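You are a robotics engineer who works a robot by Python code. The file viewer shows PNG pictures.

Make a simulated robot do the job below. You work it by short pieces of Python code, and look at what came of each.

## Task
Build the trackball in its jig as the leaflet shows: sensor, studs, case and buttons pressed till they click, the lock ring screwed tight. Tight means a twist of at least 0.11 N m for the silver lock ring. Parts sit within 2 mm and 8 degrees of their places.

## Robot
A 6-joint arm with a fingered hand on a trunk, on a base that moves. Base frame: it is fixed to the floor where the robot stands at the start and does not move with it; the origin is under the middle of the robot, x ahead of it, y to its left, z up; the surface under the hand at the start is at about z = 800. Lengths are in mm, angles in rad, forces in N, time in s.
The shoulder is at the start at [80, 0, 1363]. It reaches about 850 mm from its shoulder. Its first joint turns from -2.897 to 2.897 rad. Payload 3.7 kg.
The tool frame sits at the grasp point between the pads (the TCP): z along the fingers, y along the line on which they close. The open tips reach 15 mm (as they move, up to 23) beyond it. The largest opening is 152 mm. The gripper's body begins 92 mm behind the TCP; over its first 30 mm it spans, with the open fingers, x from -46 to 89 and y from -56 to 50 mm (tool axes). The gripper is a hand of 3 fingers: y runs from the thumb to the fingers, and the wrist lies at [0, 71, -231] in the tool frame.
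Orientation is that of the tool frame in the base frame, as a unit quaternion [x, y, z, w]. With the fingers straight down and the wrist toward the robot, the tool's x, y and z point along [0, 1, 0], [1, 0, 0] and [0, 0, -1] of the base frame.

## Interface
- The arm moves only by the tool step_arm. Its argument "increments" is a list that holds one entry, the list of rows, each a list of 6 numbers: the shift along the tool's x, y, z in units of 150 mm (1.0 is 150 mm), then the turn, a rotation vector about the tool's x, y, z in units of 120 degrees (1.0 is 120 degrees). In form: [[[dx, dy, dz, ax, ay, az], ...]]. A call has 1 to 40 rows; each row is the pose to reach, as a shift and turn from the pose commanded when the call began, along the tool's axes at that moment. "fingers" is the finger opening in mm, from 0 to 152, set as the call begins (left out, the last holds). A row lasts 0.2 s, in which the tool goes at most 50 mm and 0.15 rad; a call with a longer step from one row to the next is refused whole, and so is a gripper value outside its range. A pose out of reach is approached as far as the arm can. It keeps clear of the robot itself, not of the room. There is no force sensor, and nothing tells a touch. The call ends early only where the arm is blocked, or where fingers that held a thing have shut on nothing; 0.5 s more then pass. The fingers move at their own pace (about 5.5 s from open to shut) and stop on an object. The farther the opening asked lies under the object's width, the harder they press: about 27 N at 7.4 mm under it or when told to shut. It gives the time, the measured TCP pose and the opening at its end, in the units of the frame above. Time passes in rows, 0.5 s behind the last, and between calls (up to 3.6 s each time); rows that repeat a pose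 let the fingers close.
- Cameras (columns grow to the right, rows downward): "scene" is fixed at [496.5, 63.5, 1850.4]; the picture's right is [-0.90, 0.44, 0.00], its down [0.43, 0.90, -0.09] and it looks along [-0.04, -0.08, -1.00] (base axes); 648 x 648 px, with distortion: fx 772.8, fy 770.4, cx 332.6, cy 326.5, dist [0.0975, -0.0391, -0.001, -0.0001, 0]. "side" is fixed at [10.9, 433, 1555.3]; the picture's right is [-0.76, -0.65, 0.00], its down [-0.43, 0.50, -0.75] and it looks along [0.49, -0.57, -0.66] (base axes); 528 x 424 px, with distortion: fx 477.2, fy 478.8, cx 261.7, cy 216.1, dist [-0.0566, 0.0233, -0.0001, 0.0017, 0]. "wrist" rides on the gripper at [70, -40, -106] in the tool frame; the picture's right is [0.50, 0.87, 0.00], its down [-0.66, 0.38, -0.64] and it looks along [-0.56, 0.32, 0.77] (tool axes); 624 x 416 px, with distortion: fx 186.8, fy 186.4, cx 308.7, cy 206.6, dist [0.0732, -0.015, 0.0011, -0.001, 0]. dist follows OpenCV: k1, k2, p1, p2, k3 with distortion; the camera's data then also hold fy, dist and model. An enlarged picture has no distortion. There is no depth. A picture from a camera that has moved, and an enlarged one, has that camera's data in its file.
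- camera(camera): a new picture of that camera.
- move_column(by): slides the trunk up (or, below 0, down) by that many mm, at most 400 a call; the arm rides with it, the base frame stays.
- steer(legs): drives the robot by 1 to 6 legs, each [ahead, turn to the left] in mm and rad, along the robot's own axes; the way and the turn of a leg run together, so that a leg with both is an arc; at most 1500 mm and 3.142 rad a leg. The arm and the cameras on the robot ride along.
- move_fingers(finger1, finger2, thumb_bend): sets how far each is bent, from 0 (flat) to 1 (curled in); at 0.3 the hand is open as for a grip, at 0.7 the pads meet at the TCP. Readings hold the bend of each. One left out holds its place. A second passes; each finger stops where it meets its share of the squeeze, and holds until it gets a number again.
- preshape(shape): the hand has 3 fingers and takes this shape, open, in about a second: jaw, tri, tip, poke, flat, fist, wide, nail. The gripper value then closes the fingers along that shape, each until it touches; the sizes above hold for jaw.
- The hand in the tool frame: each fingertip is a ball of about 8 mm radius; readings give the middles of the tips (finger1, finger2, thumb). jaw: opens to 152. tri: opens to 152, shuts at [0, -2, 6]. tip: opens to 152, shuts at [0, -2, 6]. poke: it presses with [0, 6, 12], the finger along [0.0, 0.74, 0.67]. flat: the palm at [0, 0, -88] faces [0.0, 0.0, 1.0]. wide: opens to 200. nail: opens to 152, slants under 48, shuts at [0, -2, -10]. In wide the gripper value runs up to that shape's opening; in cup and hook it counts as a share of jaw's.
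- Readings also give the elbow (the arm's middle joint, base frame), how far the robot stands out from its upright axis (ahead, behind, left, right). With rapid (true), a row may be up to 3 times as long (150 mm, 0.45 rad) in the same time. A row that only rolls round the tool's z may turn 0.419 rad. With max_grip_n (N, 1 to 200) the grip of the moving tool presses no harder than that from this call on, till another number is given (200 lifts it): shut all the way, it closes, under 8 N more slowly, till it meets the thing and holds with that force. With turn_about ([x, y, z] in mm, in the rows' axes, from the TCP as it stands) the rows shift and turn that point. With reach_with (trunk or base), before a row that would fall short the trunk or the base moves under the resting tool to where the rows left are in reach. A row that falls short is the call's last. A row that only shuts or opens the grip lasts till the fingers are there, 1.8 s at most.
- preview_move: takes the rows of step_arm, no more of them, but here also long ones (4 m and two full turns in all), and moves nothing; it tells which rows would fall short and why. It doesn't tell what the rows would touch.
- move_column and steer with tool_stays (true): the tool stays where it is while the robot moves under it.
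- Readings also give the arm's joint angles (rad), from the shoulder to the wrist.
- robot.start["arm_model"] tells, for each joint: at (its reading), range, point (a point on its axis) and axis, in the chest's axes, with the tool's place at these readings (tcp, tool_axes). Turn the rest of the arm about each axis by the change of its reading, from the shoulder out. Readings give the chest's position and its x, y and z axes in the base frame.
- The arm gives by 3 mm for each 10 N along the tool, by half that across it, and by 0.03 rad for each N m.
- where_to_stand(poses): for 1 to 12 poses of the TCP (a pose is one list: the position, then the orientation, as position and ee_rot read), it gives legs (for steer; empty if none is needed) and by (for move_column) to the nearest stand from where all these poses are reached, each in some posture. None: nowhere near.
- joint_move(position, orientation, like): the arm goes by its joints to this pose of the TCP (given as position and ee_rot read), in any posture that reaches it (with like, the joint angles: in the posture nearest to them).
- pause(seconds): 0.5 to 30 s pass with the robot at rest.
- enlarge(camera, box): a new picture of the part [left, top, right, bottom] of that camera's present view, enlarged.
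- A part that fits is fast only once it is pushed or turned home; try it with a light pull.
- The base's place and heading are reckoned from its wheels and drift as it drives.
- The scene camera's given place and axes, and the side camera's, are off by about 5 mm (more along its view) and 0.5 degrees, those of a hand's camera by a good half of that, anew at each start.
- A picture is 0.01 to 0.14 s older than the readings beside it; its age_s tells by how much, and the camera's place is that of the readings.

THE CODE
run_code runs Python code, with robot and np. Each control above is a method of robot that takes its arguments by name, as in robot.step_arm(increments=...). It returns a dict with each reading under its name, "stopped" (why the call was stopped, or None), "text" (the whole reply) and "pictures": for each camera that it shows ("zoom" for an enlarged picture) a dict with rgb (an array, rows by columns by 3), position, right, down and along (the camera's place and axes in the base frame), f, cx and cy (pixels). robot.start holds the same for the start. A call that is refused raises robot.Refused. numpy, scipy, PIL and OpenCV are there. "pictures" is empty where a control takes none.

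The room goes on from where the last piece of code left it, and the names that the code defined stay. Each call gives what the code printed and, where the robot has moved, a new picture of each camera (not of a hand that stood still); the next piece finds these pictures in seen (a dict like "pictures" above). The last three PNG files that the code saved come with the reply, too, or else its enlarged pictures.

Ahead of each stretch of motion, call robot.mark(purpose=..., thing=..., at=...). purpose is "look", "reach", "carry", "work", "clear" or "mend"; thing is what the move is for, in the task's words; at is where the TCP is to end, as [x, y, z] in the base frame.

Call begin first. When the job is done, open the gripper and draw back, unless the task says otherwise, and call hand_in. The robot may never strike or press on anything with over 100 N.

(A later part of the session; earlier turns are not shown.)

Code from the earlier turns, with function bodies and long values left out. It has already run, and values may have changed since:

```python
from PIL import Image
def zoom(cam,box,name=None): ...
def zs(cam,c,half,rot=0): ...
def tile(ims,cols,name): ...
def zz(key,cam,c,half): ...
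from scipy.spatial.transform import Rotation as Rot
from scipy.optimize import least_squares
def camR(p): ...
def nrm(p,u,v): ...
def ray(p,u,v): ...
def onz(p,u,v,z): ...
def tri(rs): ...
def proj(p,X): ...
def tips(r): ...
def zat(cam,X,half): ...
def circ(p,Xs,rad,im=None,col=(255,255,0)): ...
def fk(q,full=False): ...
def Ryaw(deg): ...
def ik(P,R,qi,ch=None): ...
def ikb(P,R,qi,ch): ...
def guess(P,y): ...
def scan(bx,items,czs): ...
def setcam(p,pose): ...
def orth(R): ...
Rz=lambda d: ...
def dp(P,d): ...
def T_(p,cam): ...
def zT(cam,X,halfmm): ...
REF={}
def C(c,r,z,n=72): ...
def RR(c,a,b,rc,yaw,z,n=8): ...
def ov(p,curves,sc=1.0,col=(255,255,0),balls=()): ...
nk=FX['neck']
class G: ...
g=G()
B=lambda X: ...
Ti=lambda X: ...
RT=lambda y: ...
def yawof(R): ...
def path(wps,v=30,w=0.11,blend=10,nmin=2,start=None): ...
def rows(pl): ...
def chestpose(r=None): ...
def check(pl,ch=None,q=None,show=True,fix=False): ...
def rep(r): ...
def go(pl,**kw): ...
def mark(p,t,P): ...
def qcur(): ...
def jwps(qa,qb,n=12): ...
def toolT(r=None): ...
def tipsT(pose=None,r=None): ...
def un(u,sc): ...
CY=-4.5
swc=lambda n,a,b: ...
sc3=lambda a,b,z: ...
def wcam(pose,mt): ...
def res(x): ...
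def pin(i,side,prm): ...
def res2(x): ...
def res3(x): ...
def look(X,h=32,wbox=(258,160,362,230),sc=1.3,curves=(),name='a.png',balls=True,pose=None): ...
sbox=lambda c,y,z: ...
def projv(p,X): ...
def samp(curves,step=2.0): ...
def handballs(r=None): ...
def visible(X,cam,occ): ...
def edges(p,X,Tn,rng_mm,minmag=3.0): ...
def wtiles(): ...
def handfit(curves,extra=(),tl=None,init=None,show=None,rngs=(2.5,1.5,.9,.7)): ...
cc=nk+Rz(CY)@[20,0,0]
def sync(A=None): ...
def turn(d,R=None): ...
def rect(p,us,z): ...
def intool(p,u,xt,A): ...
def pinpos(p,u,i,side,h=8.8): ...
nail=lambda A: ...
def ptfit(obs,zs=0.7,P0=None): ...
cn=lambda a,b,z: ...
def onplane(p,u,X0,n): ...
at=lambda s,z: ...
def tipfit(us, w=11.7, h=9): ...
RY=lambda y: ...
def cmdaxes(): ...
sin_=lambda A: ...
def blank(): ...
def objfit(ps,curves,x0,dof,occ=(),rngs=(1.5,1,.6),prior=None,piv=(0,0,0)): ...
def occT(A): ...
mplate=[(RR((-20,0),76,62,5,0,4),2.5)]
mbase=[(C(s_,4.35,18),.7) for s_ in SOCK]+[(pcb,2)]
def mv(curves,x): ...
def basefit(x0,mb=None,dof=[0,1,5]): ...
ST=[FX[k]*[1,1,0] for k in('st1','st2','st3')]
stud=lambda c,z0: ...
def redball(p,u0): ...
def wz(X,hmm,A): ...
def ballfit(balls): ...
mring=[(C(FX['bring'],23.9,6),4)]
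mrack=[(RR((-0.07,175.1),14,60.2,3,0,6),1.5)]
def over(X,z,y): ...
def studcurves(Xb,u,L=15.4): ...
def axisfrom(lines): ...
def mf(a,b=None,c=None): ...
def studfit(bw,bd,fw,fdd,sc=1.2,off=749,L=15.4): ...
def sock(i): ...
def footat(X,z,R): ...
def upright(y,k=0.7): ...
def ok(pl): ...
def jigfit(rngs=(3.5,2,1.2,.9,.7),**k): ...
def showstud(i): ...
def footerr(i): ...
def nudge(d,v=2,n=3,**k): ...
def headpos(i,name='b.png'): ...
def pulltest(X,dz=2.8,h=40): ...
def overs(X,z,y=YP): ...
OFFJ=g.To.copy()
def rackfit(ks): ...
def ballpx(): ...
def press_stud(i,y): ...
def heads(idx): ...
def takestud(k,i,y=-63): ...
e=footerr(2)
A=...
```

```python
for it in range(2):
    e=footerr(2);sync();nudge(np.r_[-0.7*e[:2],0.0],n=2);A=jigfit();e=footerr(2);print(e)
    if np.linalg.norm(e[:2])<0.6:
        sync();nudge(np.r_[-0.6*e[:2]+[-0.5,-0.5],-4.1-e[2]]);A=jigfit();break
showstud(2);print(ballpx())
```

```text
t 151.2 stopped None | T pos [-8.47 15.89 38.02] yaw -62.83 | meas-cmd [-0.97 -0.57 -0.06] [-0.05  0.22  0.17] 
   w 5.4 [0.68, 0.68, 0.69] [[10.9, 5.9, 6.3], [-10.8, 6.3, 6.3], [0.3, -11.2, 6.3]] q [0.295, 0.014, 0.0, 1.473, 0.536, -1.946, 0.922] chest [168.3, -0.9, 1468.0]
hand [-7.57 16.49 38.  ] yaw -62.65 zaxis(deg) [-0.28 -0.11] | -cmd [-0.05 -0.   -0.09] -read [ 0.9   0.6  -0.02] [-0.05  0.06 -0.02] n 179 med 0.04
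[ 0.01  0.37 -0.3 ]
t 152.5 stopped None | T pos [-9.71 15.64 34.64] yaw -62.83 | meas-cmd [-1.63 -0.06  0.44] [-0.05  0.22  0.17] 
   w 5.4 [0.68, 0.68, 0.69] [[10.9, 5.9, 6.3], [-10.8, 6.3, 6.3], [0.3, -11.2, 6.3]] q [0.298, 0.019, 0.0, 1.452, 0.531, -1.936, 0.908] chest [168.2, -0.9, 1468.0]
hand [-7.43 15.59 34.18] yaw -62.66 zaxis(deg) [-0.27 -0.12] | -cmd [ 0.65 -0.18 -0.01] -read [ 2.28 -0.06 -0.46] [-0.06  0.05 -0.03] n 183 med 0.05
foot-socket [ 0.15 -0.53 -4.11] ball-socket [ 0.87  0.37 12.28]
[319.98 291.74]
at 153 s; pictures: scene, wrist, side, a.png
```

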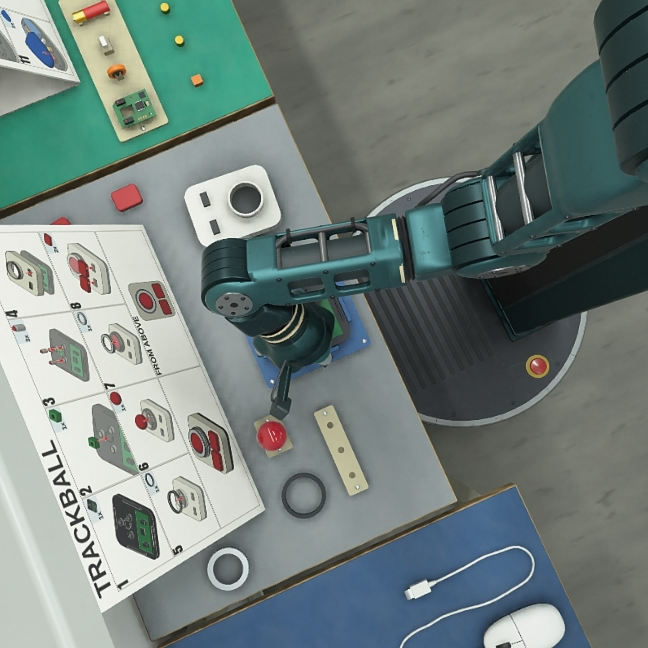

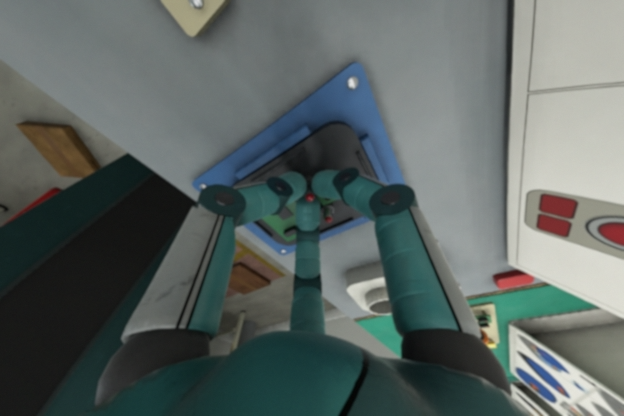

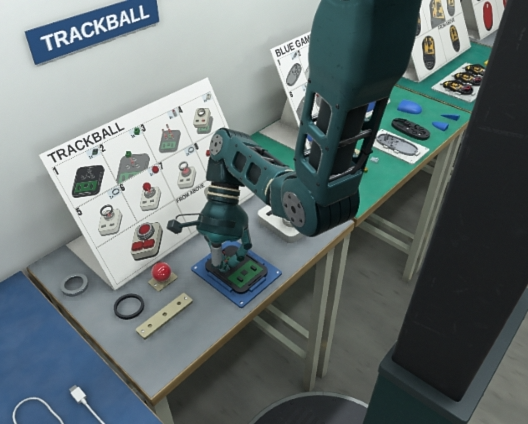

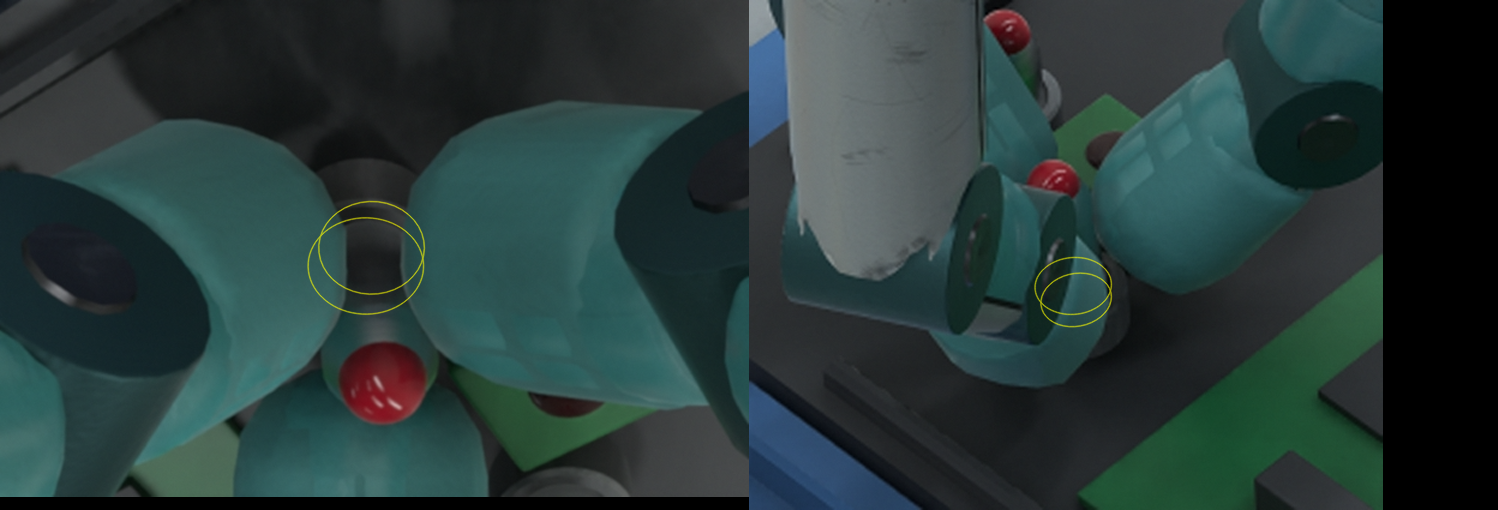

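```python
Xb,e=tri([ray(g.w,*un((382,381),1.2)),ray(g.d,*un((1053-749,184),1.2))]);print(Xb-sock(2),e)
sync();nudge(np.r_[-0.8*(Xb-sock(2))[:2],-1.3]);A=jigfit();showstud(2);print(ballpx())
```

```text
[ 1.69  0.4  15.79] [np.float64(0.06393145958512897), np.float64(0.06393145958512372)]
t 153.4 stopped None | T pos [-10.35  15.21  33.82] yaw -62.83 | meas-cmd [-1.57  0.01  0.94] [-0.05  0.22  0.17] 
   w 5.4 [0.68, 0.68, 0.69] [[10.9, 5.9, 6.3], [-10.8, 6.3, 6.3], [0.3, -11.2, 6.3]] q [0.3, 0.014, 0.0, 1.456, 0.531, -1.934, 0.906] chest [168.3, -0.9, 1468.0]
hand [-8.96 15.12 33.31] yaw -62.64 zaxis(deg) [-0.27 -0.13] | -cmd [-0.17 -0.14  0.43] -read [ 1.4  -0.09 -0.51] [-0.07  0.05 -0.01] n 184 med 0.04
foot-socket [-1.37 -1.   -4.98] ball-socket [-0.65 -0.1  11.41]
[317.64 294.45]
at 153 s; pictures: scene, wrist, side, a.png
```

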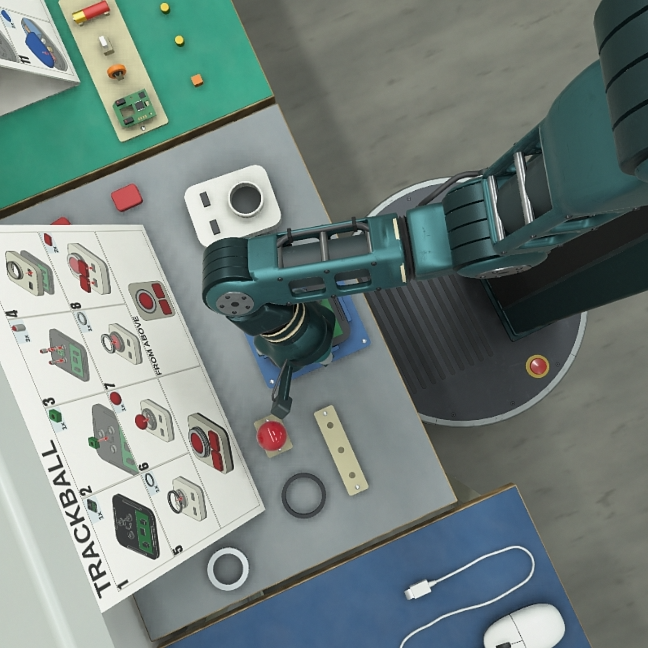

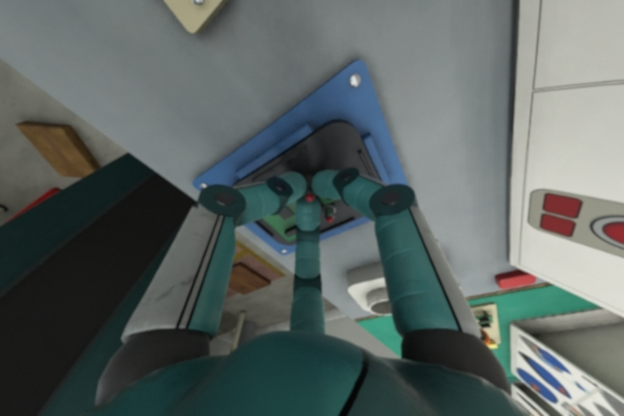

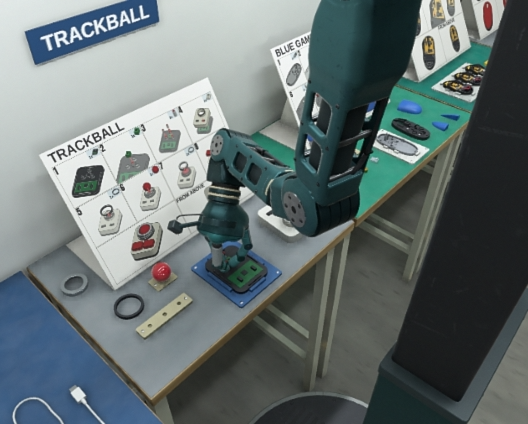

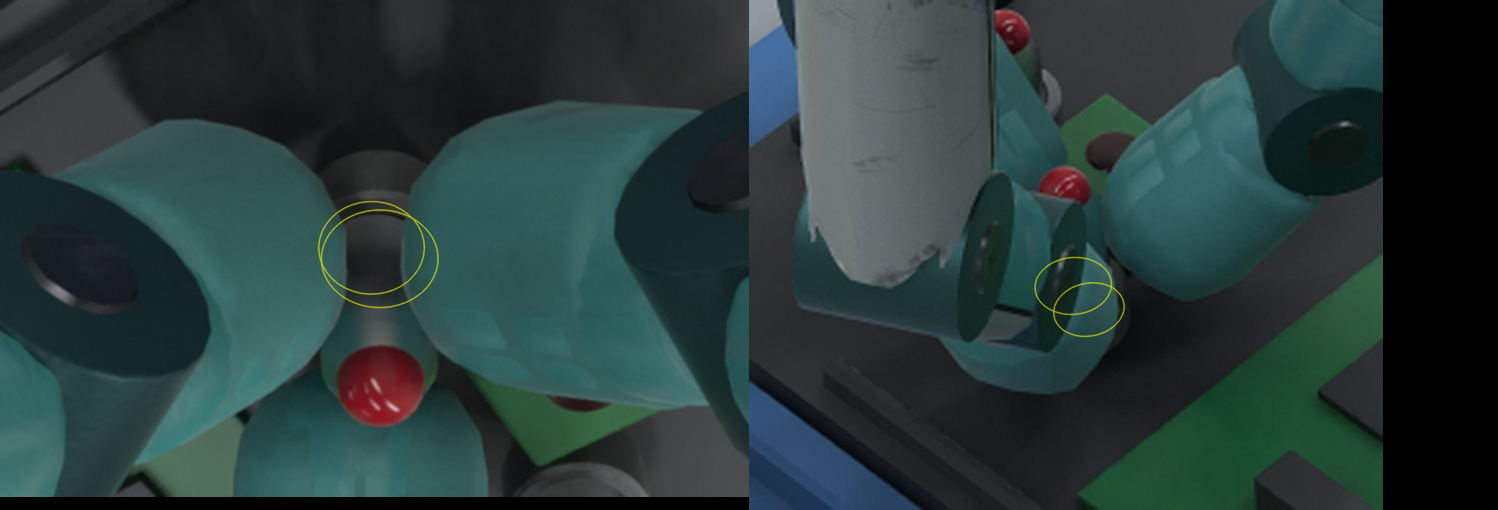

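```python
Xb,e=tri([ray(g.w,*un((379,385),1.2)),ray(g.d,*un((1064-749,191),1.2))]);print(Xb-sock(2),e)
sync();nudge(np.r_[-0.6*(Xb-sock(2))[:2],-2.3]);A=jigfit();showstud(2);print(ballpx())
```

```text
[ 0.12  0.24 15.66] [np.float64(0.06760419114836803), np.float64(0.06760419114837038)]
t 154.1 stopped None | T pos [-10.52  15.07  31.25] yaw -62.83 | meas-cmd [-1.49  0.14  0.24] [-0.05  0.22  0.17] 
   w 5.4 [0.68, 0.68, 0.69] [[10.9, 5.9, 6.3], [-10.8, 6.3, 6.3], [0.3, -11.2, 6.3]] q [0.3, 0.016, 0.0, 1.445, 0.529, -1.927, 0.901] chest [168.2, -0.9, 1468.0]
hand [-9.1  15.25 31.17] yaw -62.65 zaxis(deg) [-0.33 -0.14] | -cmd [-0.08  0.26  0.16] -read [ 1.42  0.18 -0.08] [-0.08  0.1  -0.02] n 186 med 0.04
foot-socket [-1.54 -0.88 -7.12] ball-socket [-0.8   0.02  9.27]
[316.79 294.3 ]
at 154 s; pictures: scene, wrist, side, a.png
```

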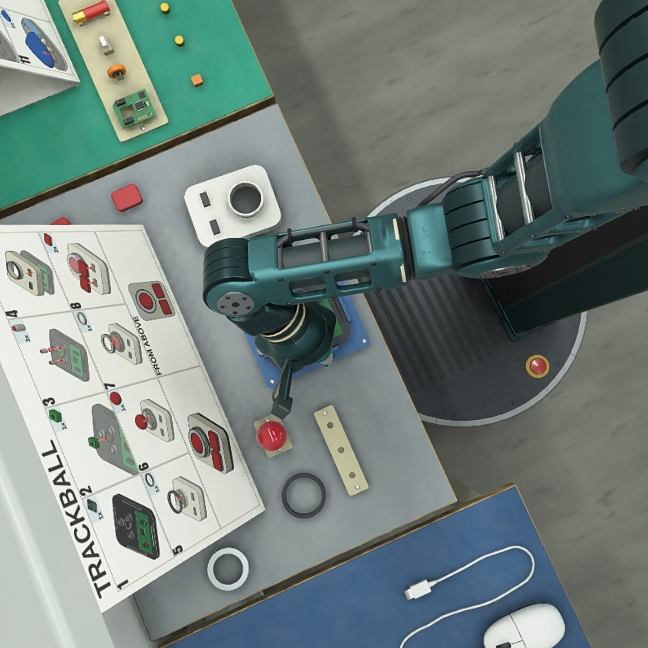

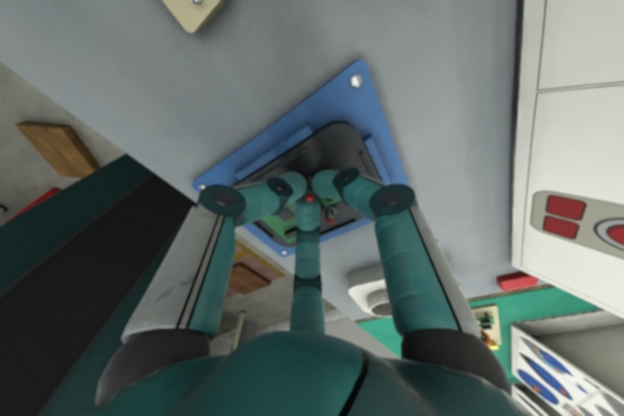

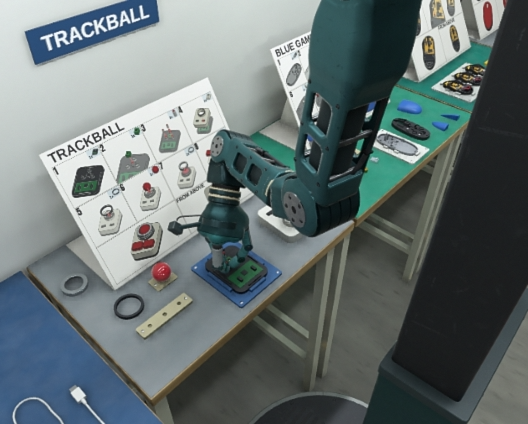

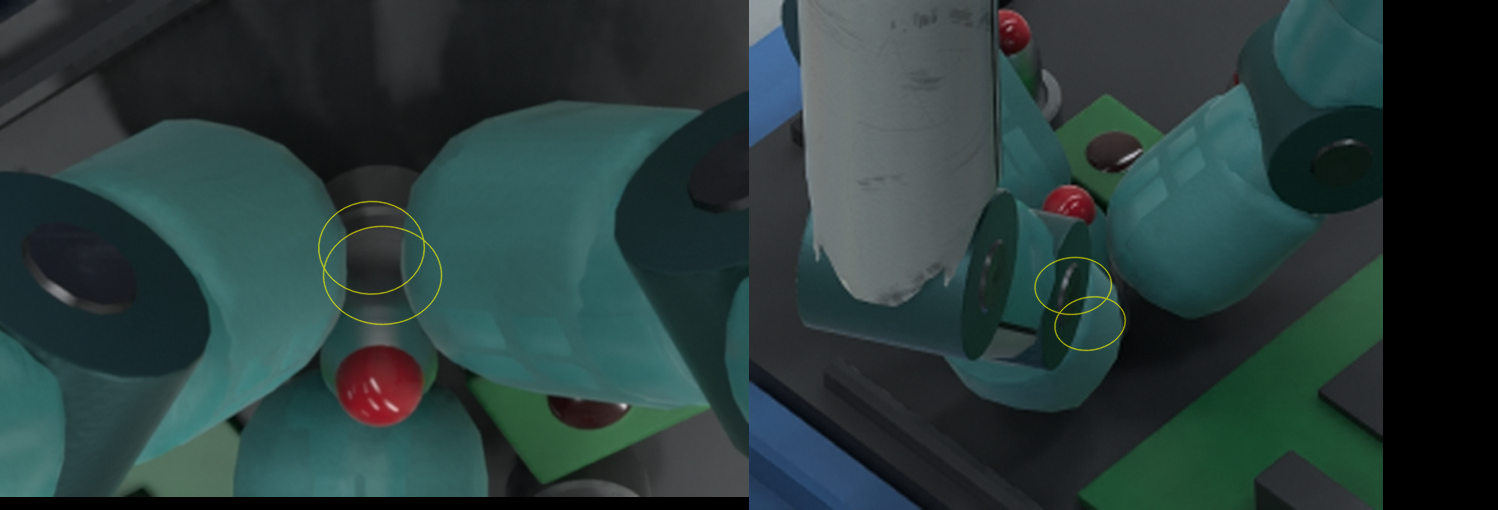

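```python
sync()
mark('work','stud',over(sock(2),42,-66))
t0=(over(sock(2),47,-66),RT(-66))
r=go(ok([(g.P,g.R)]+path([(g.P+[0,0,6],g.R),t0],v=6,blend=1)),fingers=15,max_grip_n=20)
A=jigfit();headpos(2)
```

```text
t 156.0 stopped None | T pos [-9.02 13.19 47.22] yaw -66.22 | meas-cmd [-1.08 -1.21  0.22] [-0.13  0.09 -0.22] 
   w 15.3 [0.66, 0.66, 0.66] [[14.5, 8.2, 6.4], [-13.7, 7.8, 6.2], [0.7, -15.3, 6.2]] q [0.314, 0.0, 0.0, 1.524, 0.559, -1.957, 0.974] chest [168.2, -0.9, 1468.0]
hand [-7.95 13.32 46.77] yaw -65.9 zaxis(deg) [-0.2  -0.14] | -cmd [ 0.04 -1.12 -0.23] -read [ 1.07  0.13 -0.45] [0.   0.11 0.13] n 196 med 0.06
head z (wrist) 30.461878022925326 off 0.06365388554627942
at 156 s; pictures: scene, wrist, side, b.png
```

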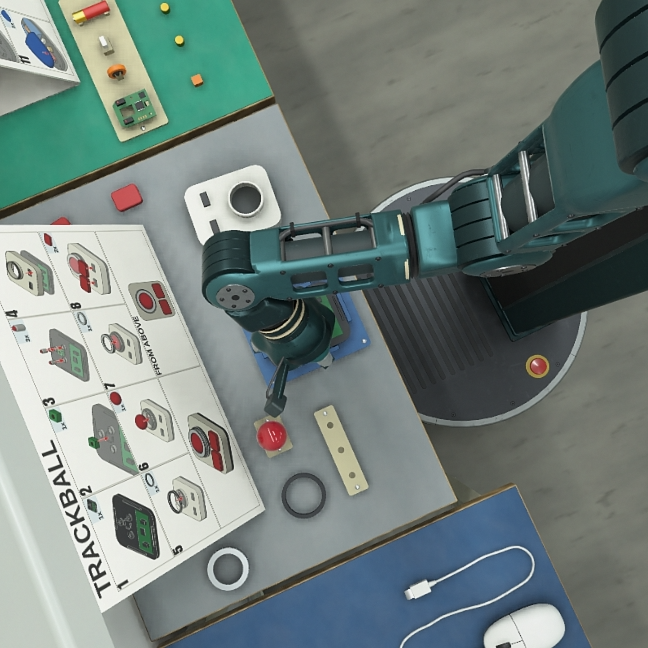

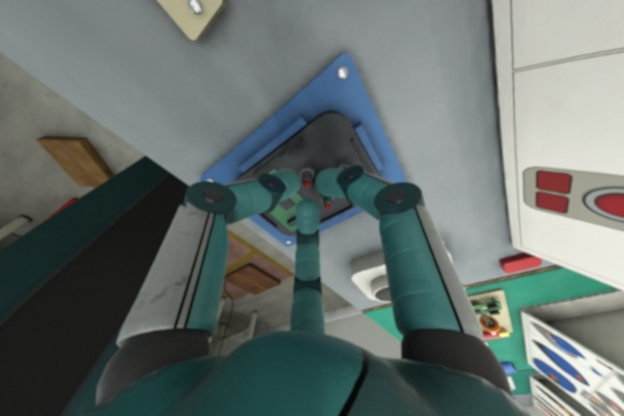

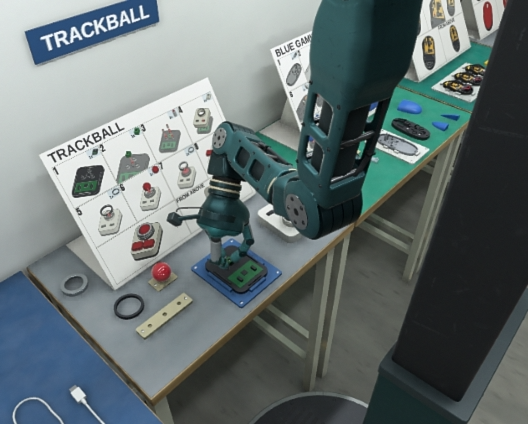

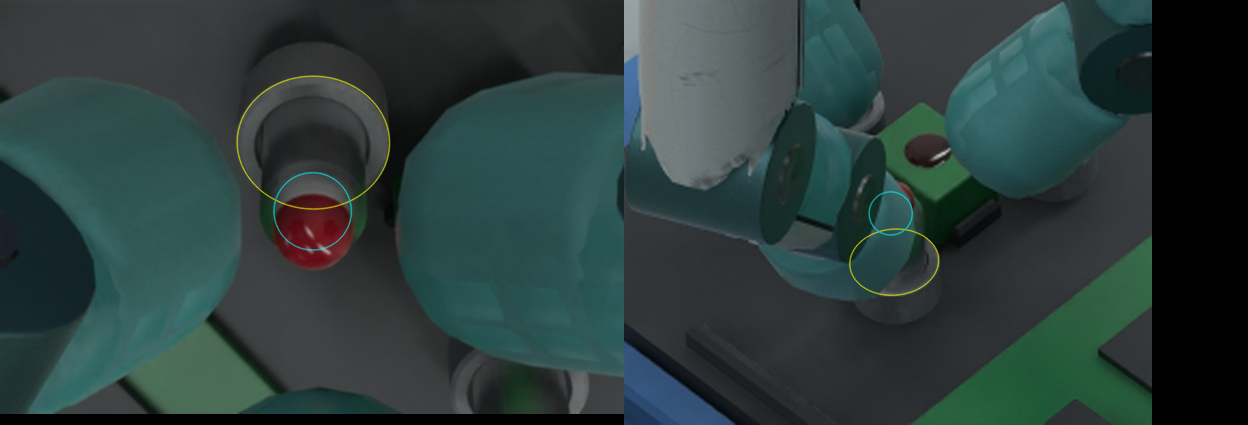

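```python
press_stud(2,-66)
NK=np.array([-19.65,-182.3,0]);YC=-100
mark('reach','case',B(NK+[0,0,37.5]))
Pup=g.P+[0,-4,8];g.To=OFFJ.copy()
pl=path([(Pup,RT(-74)),(B([-12,-80,60]),RT(-92)),(B(NK+[0,0,62]),RT(YC)),(B(NK+[0,0,54]),RT(YC))],v=20,blend=4);print(len(pl))
r=go(ok(pl),fingers=62)
mcase=[(C(nk,21,37),1.5),(RR(cc,56.4,44.3,14,CY,22),3)]
A=handfit(mcase+mplate,init=Ti(g.P),rngs=(4,2.5,1.2,.9,.7))
g.bx=objfit([zT('side',[-47,0,14],48),zT('scene',[-20,0,14],60),zT('scene',[0,0,18],30)],[mbase[3]],g.bx,[0,1,5])
heads([0,1,2])
tile([ov(p,[c[0] for c in mcase]) for p in g.tl[1:3]],2,'b.png')
```

```text
fit [ 0.38 -0.48  0.    0.    0.    0.12] n [39, 116, 30] med 0.18
t 158.6 stopped None | T pos [-9.66 14.18 42.75] yaw -66.0 | meas-cmd [-1.71 -0.09  9.75] [-0.09 -0.13  0.  ] 
   w 0.0 [0.71, 0.71, 0.7] [[4.3, 2.2, 4.4], [-4.9, 3.6, 5.7], [0.5, -5.7, 6.9]] q [0.311, 0.007, 0.0, 1.489, 0.555, -1.93, 0.958] chest [165.4, -0.6, 1467.8]
hand [-7.94 14.46 40.63] yaw -65.78 zaxis(deg) [ 0.11 -0.09] | -cmd [0.02 0.12 7.63] -read [ 1.72  0.27 -2.13] [-0.    0.03  0.02] n 160 med 0.05
t 161.1 stopped None | T pos [-8.52 13.03 47.95] yaw -66.11 | meas-cmd [-0.61 -1.29  0.95] [-0.11 -0.02 -0.11] 
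   w 0.0 [0.7, 0.7, 0.7] [[5.3, 3.5, 7.4], [-5.7, 3.8, 5.9], [-0.2, -7.3, 7.6]] q [0.307, -0.002, 0.0, 1.532, 0.562, -1.958, 0.983] chest [169.2, -1.7, 1467.3]
13
t 164.2 stopped None | T pos [ -19.14 -184.19   54.81] yaw -99.96 | meas-cmd [ 0.44 -1.91  0.81] [0.   0.   0.04] 
   w 62.7 [0.54, 0.54, 0.54] [[33.4, 19.8, 6.1], [-34.4, 19.7, 6.1], [-0.2, -38.4, 5.7]] q [0.916, 0.216, 0.0, 1.276, 0.55, -1.937, 0.946] chest [169.4, -1.8, 1467.3]
hand [ -18.47 -181.66   54.83] yaw -99.57 zaxis(deg) [-0.21 -0.29] | -cmd [1.18 0.64 0.83] -read [0.66 2.53 0.01] [-0.29  0.21  0.18] n 246 med 0.16
fit [ 0.62 -0.5   0.    0.    0.   -0.1 ] n [105, 105, 15] med 0.12
head 0 [-0.15  0.12 28.89] [0.03 0.03]
head 1 [-0.15  0.07 28.82] [0.03 0.03]
head 2 [-0.17  0.13 28.78] [0.01 0.01]
at 164 s; pictures: scene, wrist, side, a.png, b.png
```

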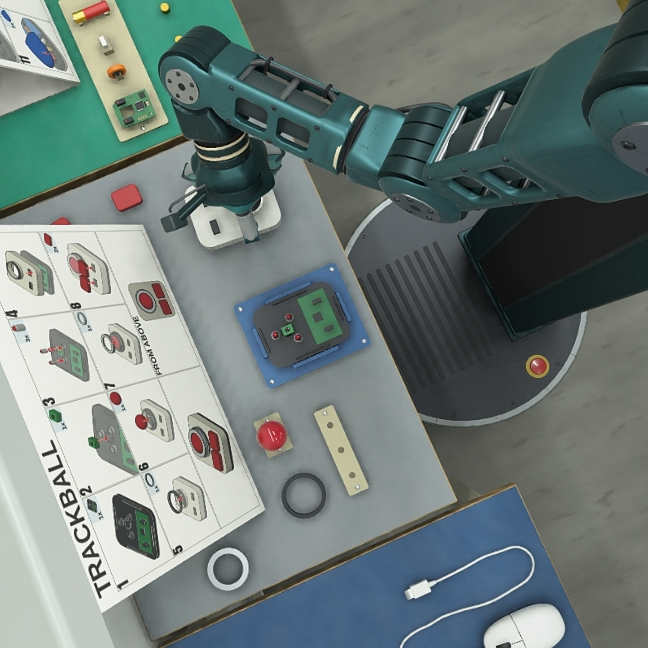

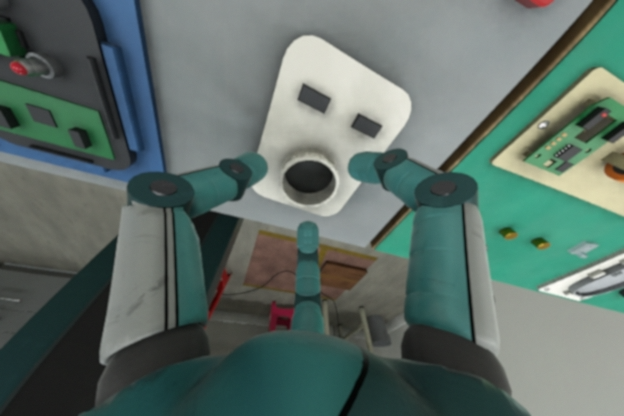

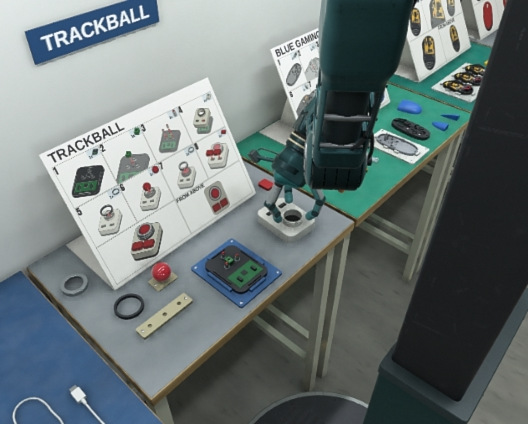

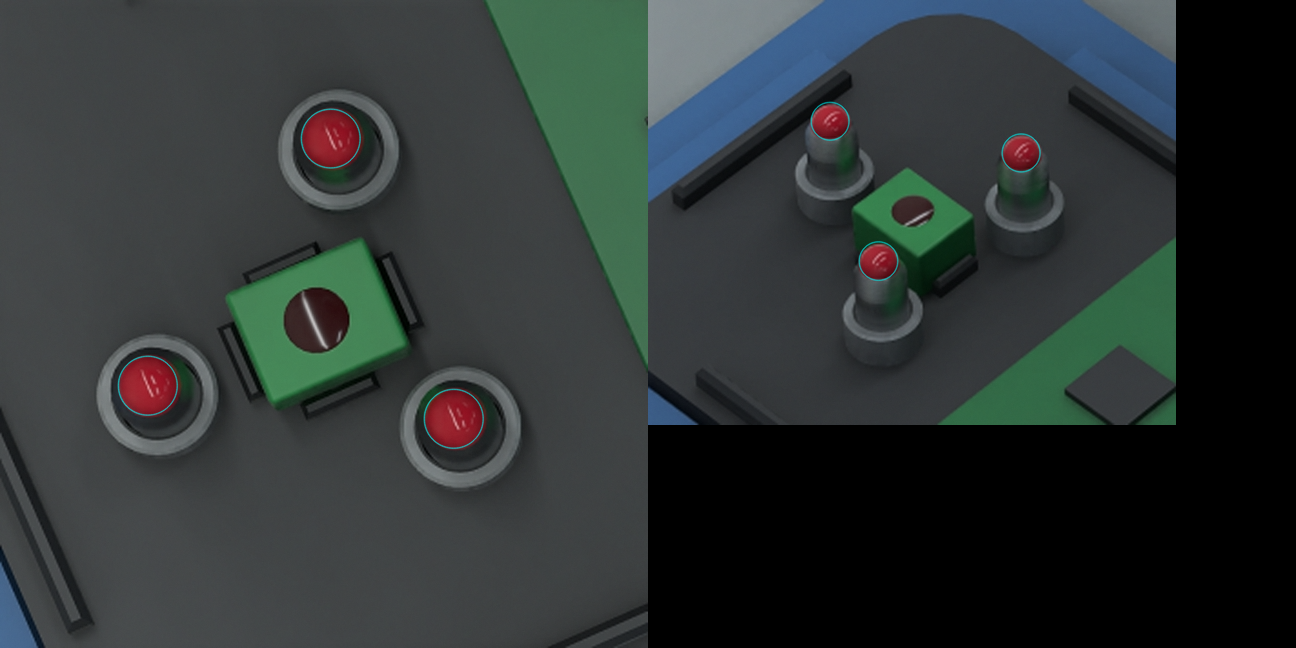

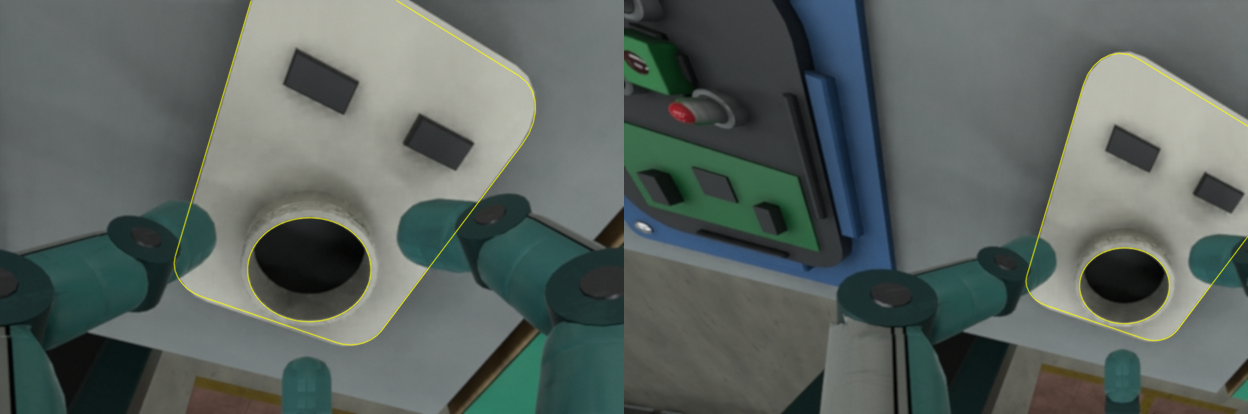

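```python
def parfit(ps,fn,x0,rngs=(1.5,1,.6),occ=()):
    x=np.array(x0,float)
    def pts(x):
        Xs=[];Ts=[]
        for a in fn(x):
            Xs.append((a[1:]+a[:-1])/2);t=a[1:]-a[:-1];Ts.append(t/np.linalg.norm(t,axis=1)[:,None])
        return np.vstack(Xs),np.vstack(Ts)
    for rg in rngs:
        X,Tn=pts(x);E=[]
        for p in ps:
            ok_,U,n,sc=edges(p,X,Tn,rg,2.0);E.append((p,ok_&visible(X,p['position'],occ),U,n,sc))
        er=lambda y:np.concatenate([(((projv(p,pts(y)[0])[0]-U)*n).sum(1)*sc)[o] for p,o,U,n,sc in E])
        x=least_squares(lambda y:np.r_[er(y),(y-x0)*.01],x,loss='cauchy',f_scale=.15).x
    print(x,'n',[e[1].sum() for e in E],'med',round(np.median(abs(er(x))),2));return x
Ln=lambda a,b,n=14:np.linspace(np.array(a,float),np.array(b,float),n)
def casem(x):
    cx,cy_,yw,f,b,w,sx,sy,zt,zn=x
    cu=[C((0,0),21,zn,50),Ln([f,-26,zt],[f,26,zt]),Ln([-b,-26,zt],[-b,26,zt]),Ln([-58,w,zt],[18,w,zt]),Ln([-58,-w,zt],[18,-w,zt])]
    return [c@Rz(yw).T+[cx,cy_,0] for c in cu]
xc=parfit([REF['case']['scene'],REF['case']['side']],casem,[nk[0],nk[1],175.5,37,77,44,52,20,22,37])
def basem(x):
    yw,f,b,w1,w2=x;zt=12.4
    return [c@Rz(yw).T for c in [Ln([f,-26,zt],[f,26,zt]),Ln([-b,-26,zt],[-b,26,zt]),Ln([-58,w1,zt],[18,w1,zt]),Ln([-58,-w2,zt],[18,-w2,zt])]]
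xb=parfit([REF['jig']['scene']],basem,[0,36.5,76.5,44,44],rngs=(1,.6))
sw=[RR((-52,s*20),5,10,.1,0,22)@Rz(xc[2]).T+[xc[0],xc[1],0] for s in(1,-1)]
tile([ov(REF['case']['scene'],casem(xc)+sw),ov(REF['jig']['scene'],basem(xb))],2,'a.png')
```

```text
[ -19.54 -183.23  175.69   38.11   78.03   44.06   52.     20.     21.5    36.36] n [np.int64(101), np.int64(101)] med 0.04
[-0.03 36.57 76.58 43.99 44.19] n [np.int64(34)] med 0.03
at 164 s; pictures: a.png
```

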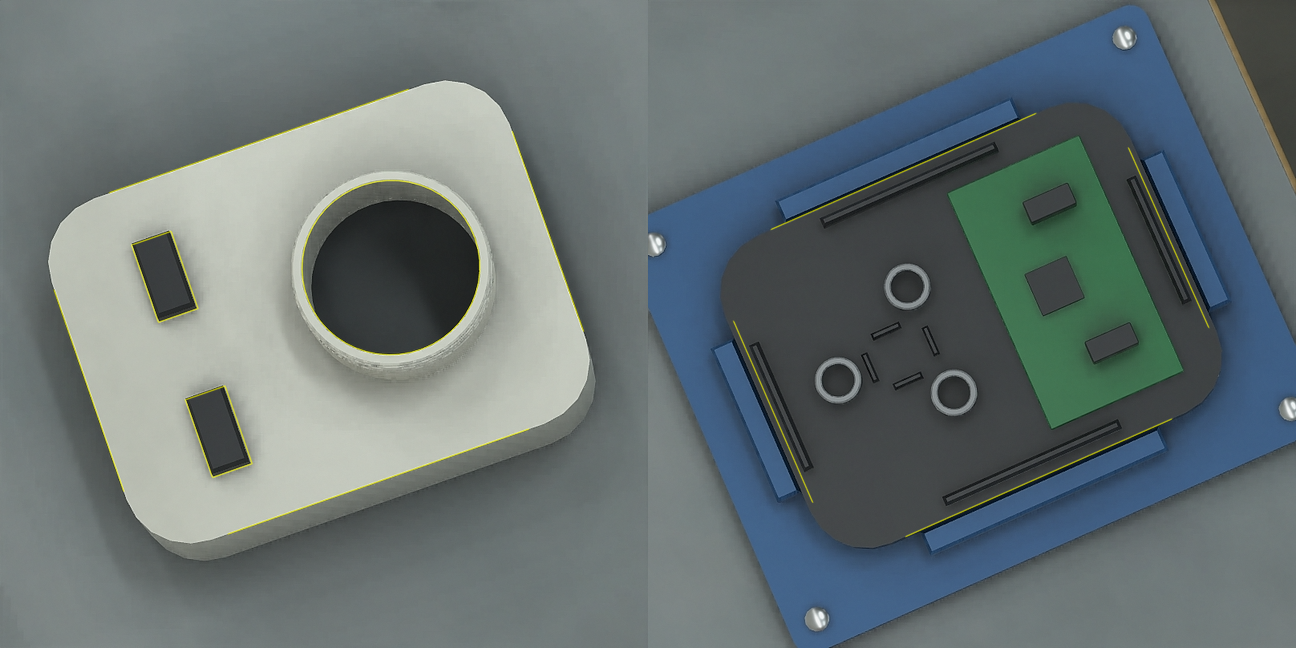

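```python
CM=[(C((0,0),21,37),1.5),(Ln([38,-27,22],[38,27,22]),2),(Ln([-78,-27,22],[-78,27,22]),2),(Ln([-60,44,22],[20,44,22]),2),(Ln([-60,-44,22],[20,-44,22]),2)]
xcase=np.array([xc[0],xc[1],-0.55,0,0,xc[2]]);NK=np.array([xc[0],xc[1],0])
A=handfit(mv(CM,xcase)+mplate,init=A[1],rngs=(2,1.2,.9,.7));sync()
r=go(path([(over(NK,44,YC),RT(YC)),(over(NK,37.3,YC),RT(YC))],v=7,blend=1))
r=go([(g.P,g.R)]*3,fingers=42,max_grip_n=16)
A=handfit(mplate+mv([mbase[3]],g.bx),init=Ti(g.P),rngs=(2,1.2,.9,.7))
def inhand(curves,x0,dof=[0,1,2,3,4,5],rngs=(3,2,1,.6),extra=()):
    """pose of a part in T from the wrist tiles (and more pictures); x0 = shift and yaw"""
    cu=mv(curves,x0);x=objfit(list(g.tl)+list(extra),cu,np.zeros(6),dof,occT(g.A),rngs=rngs,piv=x0[:3])
    Ro=Rot.from_rotvec(np.radians(x[3:])).as_matrix()@Rot.from_rotvec(np.radians(x0[3:])).as_matrix();Po=x0[:3]+x[:3]
    print('part',Po,'yaw',round(np.degrees(np.arctan2(Ro[1,0],Ro[0,0])),2),'up(deg)',np.degrees(Ro[:2,2]))
    g.O=(g.A[0].T@Ro,g.A[0].T@(Po-g.A[1]));return Ro,Po
def posed(curves,Ro,Po): return [np.array(c)@Ro.T+Po for c,_ in curves]
Ro,Po=inhand(CM,xcase)
tile([ov(g.tl[1],posed(CM,Ro,Po)),ov(zT('side',NK+[20,0,20],75),posed(CM,Ro,Po))],2,'a.png')
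```

```text
hand [ -18.28 -182.58   54.61] yaw -99.81 zaxis(deg) [-0.12  0.14] | -cmd [ 1.37 -0.28  0.61] -read [ 0.85  1.61 -0.2 ] [ 0.14  0.12 -0.05] n 274 med 0.08
t 165.3 stopped None | T pos [ -21.36 -184.9    38.13] yaw -99.83 | meas-cmd [-2.05 -1.08  0.83] [0.   0.   0.17] 
   w 62.7 [0.54, 0.54, 0.54] [[33.4, 19.8, 6.1], [-34.4, 19.7, 6.1], [-0.2, -38.4, 5.7]] q [0.922, 0.232, 0.0, 1.183, 0.532, -1.873, 0.897] chest [169.3, -1.9, 1467.3]
t 167.0 stopped None | T pos [ -21.67 -184.61   37.83] yaw -99.96 | meas-cmd [-2.35 -0.78  0.53] [0.01 0.11 0.04] 
   w 45.1 [0.6, 0.6, 0.58] [[25.1, 13.2, 4.7], [-24.0, 14.1, 4.7], [0.1, -29.6, 4.8]] q [0.922, 0.232, 0.0, 1.182, 0.532, -1.873, 0.897] chest [169.3, -1.9, 1467.3]
hand [ -19.04 -184.63   37.62] yaw -99.86 zaxis(deg) [-0.07  0.1 ] | -cmd [ 0.31 -0.88  0.32] -read [ 2.63 -0.02 -0.2 ] [ 0.09 -0.05 -0.1 ] n 152 med 0.07
fit [ 1.16 -0.2   1.76 -0.02 -0.63  1.13] n [115, 162, 155, 175] med 0.1
part [ -18.37 -183.43    1.21] yaw 176.83 up(deg) [-0.63  0.02]
at 167 s; pictures: scene, wrist, side, a.png
```

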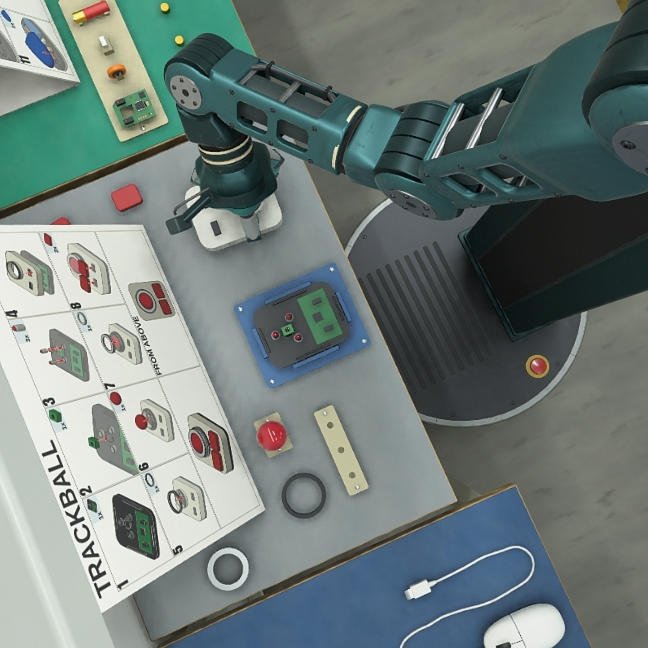

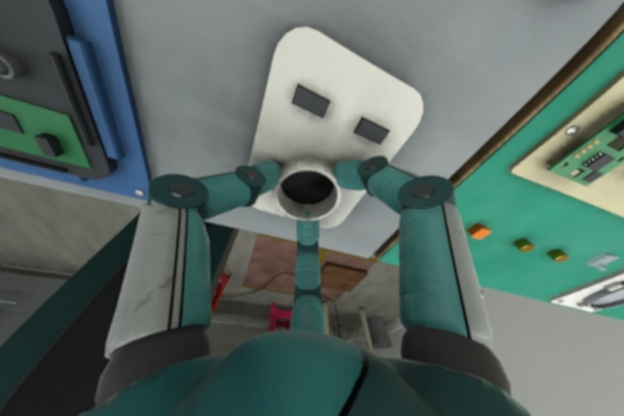

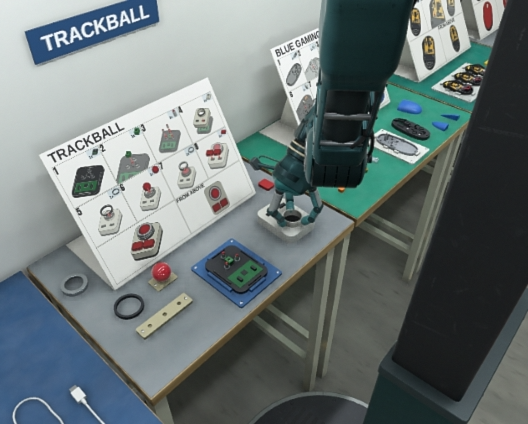

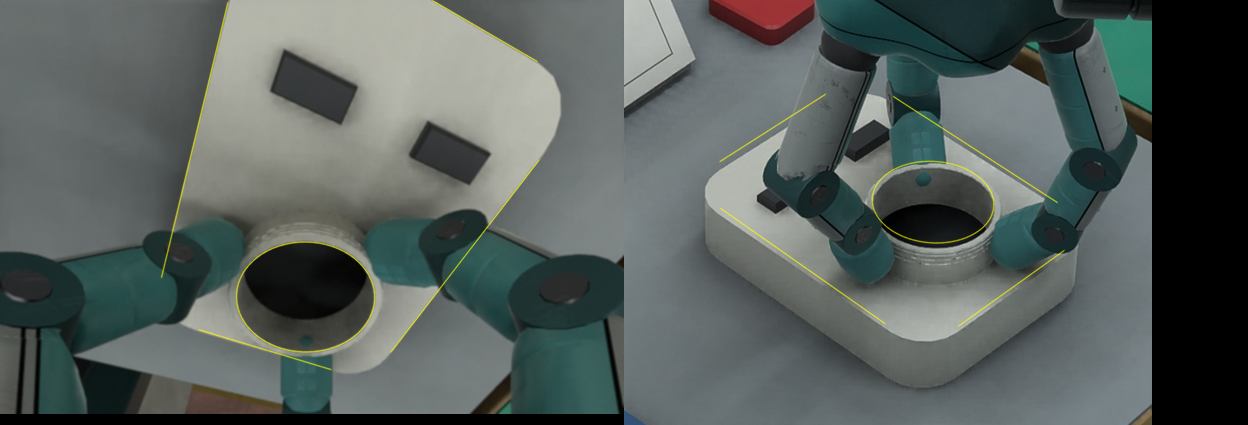

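```python
import inspect
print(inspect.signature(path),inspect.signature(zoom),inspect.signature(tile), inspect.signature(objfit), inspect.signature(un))
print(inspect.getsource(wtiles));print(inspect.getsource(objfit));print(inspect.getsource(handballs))
ims=[Image.fromarray(robot.camera(camera=c)['pictures'][c]['rgb']) for c in ['scene','side','wrist']]
ims[0].resize((1100,1100)).save('a.png');ims[1].resize((1056,848)).save('b.png');ims[2].resize((1248,832)).save('c.png')
print(g.last['text'])
print(Ti(g.P),g.To,g.O,len(CM),[np.round(np.array(c[0])[[0,-1]],1).tolist() for c in CM])
```

```text
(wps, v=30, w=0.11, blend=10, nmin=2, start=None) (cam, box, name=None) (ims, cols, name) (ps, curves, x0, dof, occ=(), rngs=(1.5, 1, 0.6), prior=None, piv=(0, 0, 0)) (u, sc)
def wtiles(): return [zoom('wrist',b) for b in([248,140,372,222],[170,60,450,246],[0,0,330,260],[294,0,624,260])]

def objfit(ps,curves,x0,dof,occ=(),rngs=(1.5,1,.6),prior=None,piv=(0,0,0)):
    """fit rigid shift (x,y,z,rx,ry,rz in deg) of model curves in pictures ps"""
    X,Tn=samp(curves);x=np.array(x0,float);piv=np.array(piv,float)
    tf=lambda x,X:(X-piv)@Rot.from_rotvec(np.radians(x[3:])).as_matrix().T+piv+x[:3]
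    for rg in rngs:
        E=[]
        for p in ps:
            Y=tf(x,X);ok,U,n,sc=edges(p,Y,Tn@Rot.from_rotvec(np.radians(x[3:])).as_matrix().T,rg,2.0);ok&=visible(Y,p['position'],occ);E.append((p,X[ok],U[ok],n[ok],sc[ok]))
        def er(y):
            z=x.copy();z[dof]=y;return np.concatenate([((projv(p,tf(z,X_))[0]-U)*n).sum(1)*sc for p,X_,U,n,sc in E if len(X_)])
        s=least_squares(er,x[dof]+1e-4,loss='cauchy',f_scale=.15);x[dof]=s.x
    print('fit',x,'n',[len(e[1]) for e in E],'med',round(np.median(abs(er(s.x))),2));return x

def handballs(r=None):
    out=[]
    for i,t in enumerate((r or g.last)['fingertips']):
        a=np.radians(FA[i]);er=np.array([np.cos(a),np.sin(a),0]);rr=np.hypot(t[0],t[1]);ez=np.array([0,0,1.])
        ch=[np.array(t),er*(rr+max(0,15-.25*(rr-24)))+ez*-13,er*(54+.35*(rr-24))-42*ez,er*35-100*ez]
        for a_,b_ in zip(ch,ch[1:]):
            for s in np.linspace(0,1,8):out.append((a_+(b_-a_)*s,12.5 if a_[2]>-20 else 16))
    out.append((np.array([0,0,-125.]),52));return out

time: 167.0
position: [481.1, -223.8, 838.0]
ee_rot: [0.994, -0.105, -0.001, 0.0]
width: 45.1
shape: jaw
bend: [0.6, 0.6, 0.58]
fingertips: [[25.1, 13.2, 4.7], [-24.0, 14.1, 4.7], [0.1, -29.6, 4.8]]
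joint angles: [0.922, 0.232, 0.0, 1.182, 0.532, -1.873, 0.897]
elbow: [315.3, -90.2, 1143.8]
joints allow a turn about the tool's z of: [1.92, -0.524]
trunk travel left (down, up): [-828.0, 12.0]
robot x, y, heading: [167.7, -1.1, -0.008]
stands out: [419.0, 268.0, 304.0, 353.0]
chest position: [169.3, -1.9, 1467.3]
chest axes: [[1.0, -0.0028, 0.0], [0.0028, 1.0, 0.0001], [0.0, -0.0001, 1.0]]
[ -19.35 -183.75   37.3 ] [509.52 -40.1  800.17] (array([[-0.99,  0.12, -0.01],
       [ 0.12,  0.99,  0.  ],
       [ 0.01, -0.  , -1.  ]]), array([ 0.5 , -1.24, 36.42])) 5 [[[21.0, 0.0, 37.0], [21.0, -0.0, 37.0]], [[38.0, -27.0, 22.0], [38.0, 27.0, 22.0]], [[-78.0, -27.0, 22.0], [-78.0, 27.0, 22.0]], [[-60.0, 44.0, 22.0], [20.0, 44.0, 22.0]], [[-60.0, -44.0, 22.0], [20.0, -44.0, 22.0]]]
at 167 s; pictures: a.png, b.png, c.png
```

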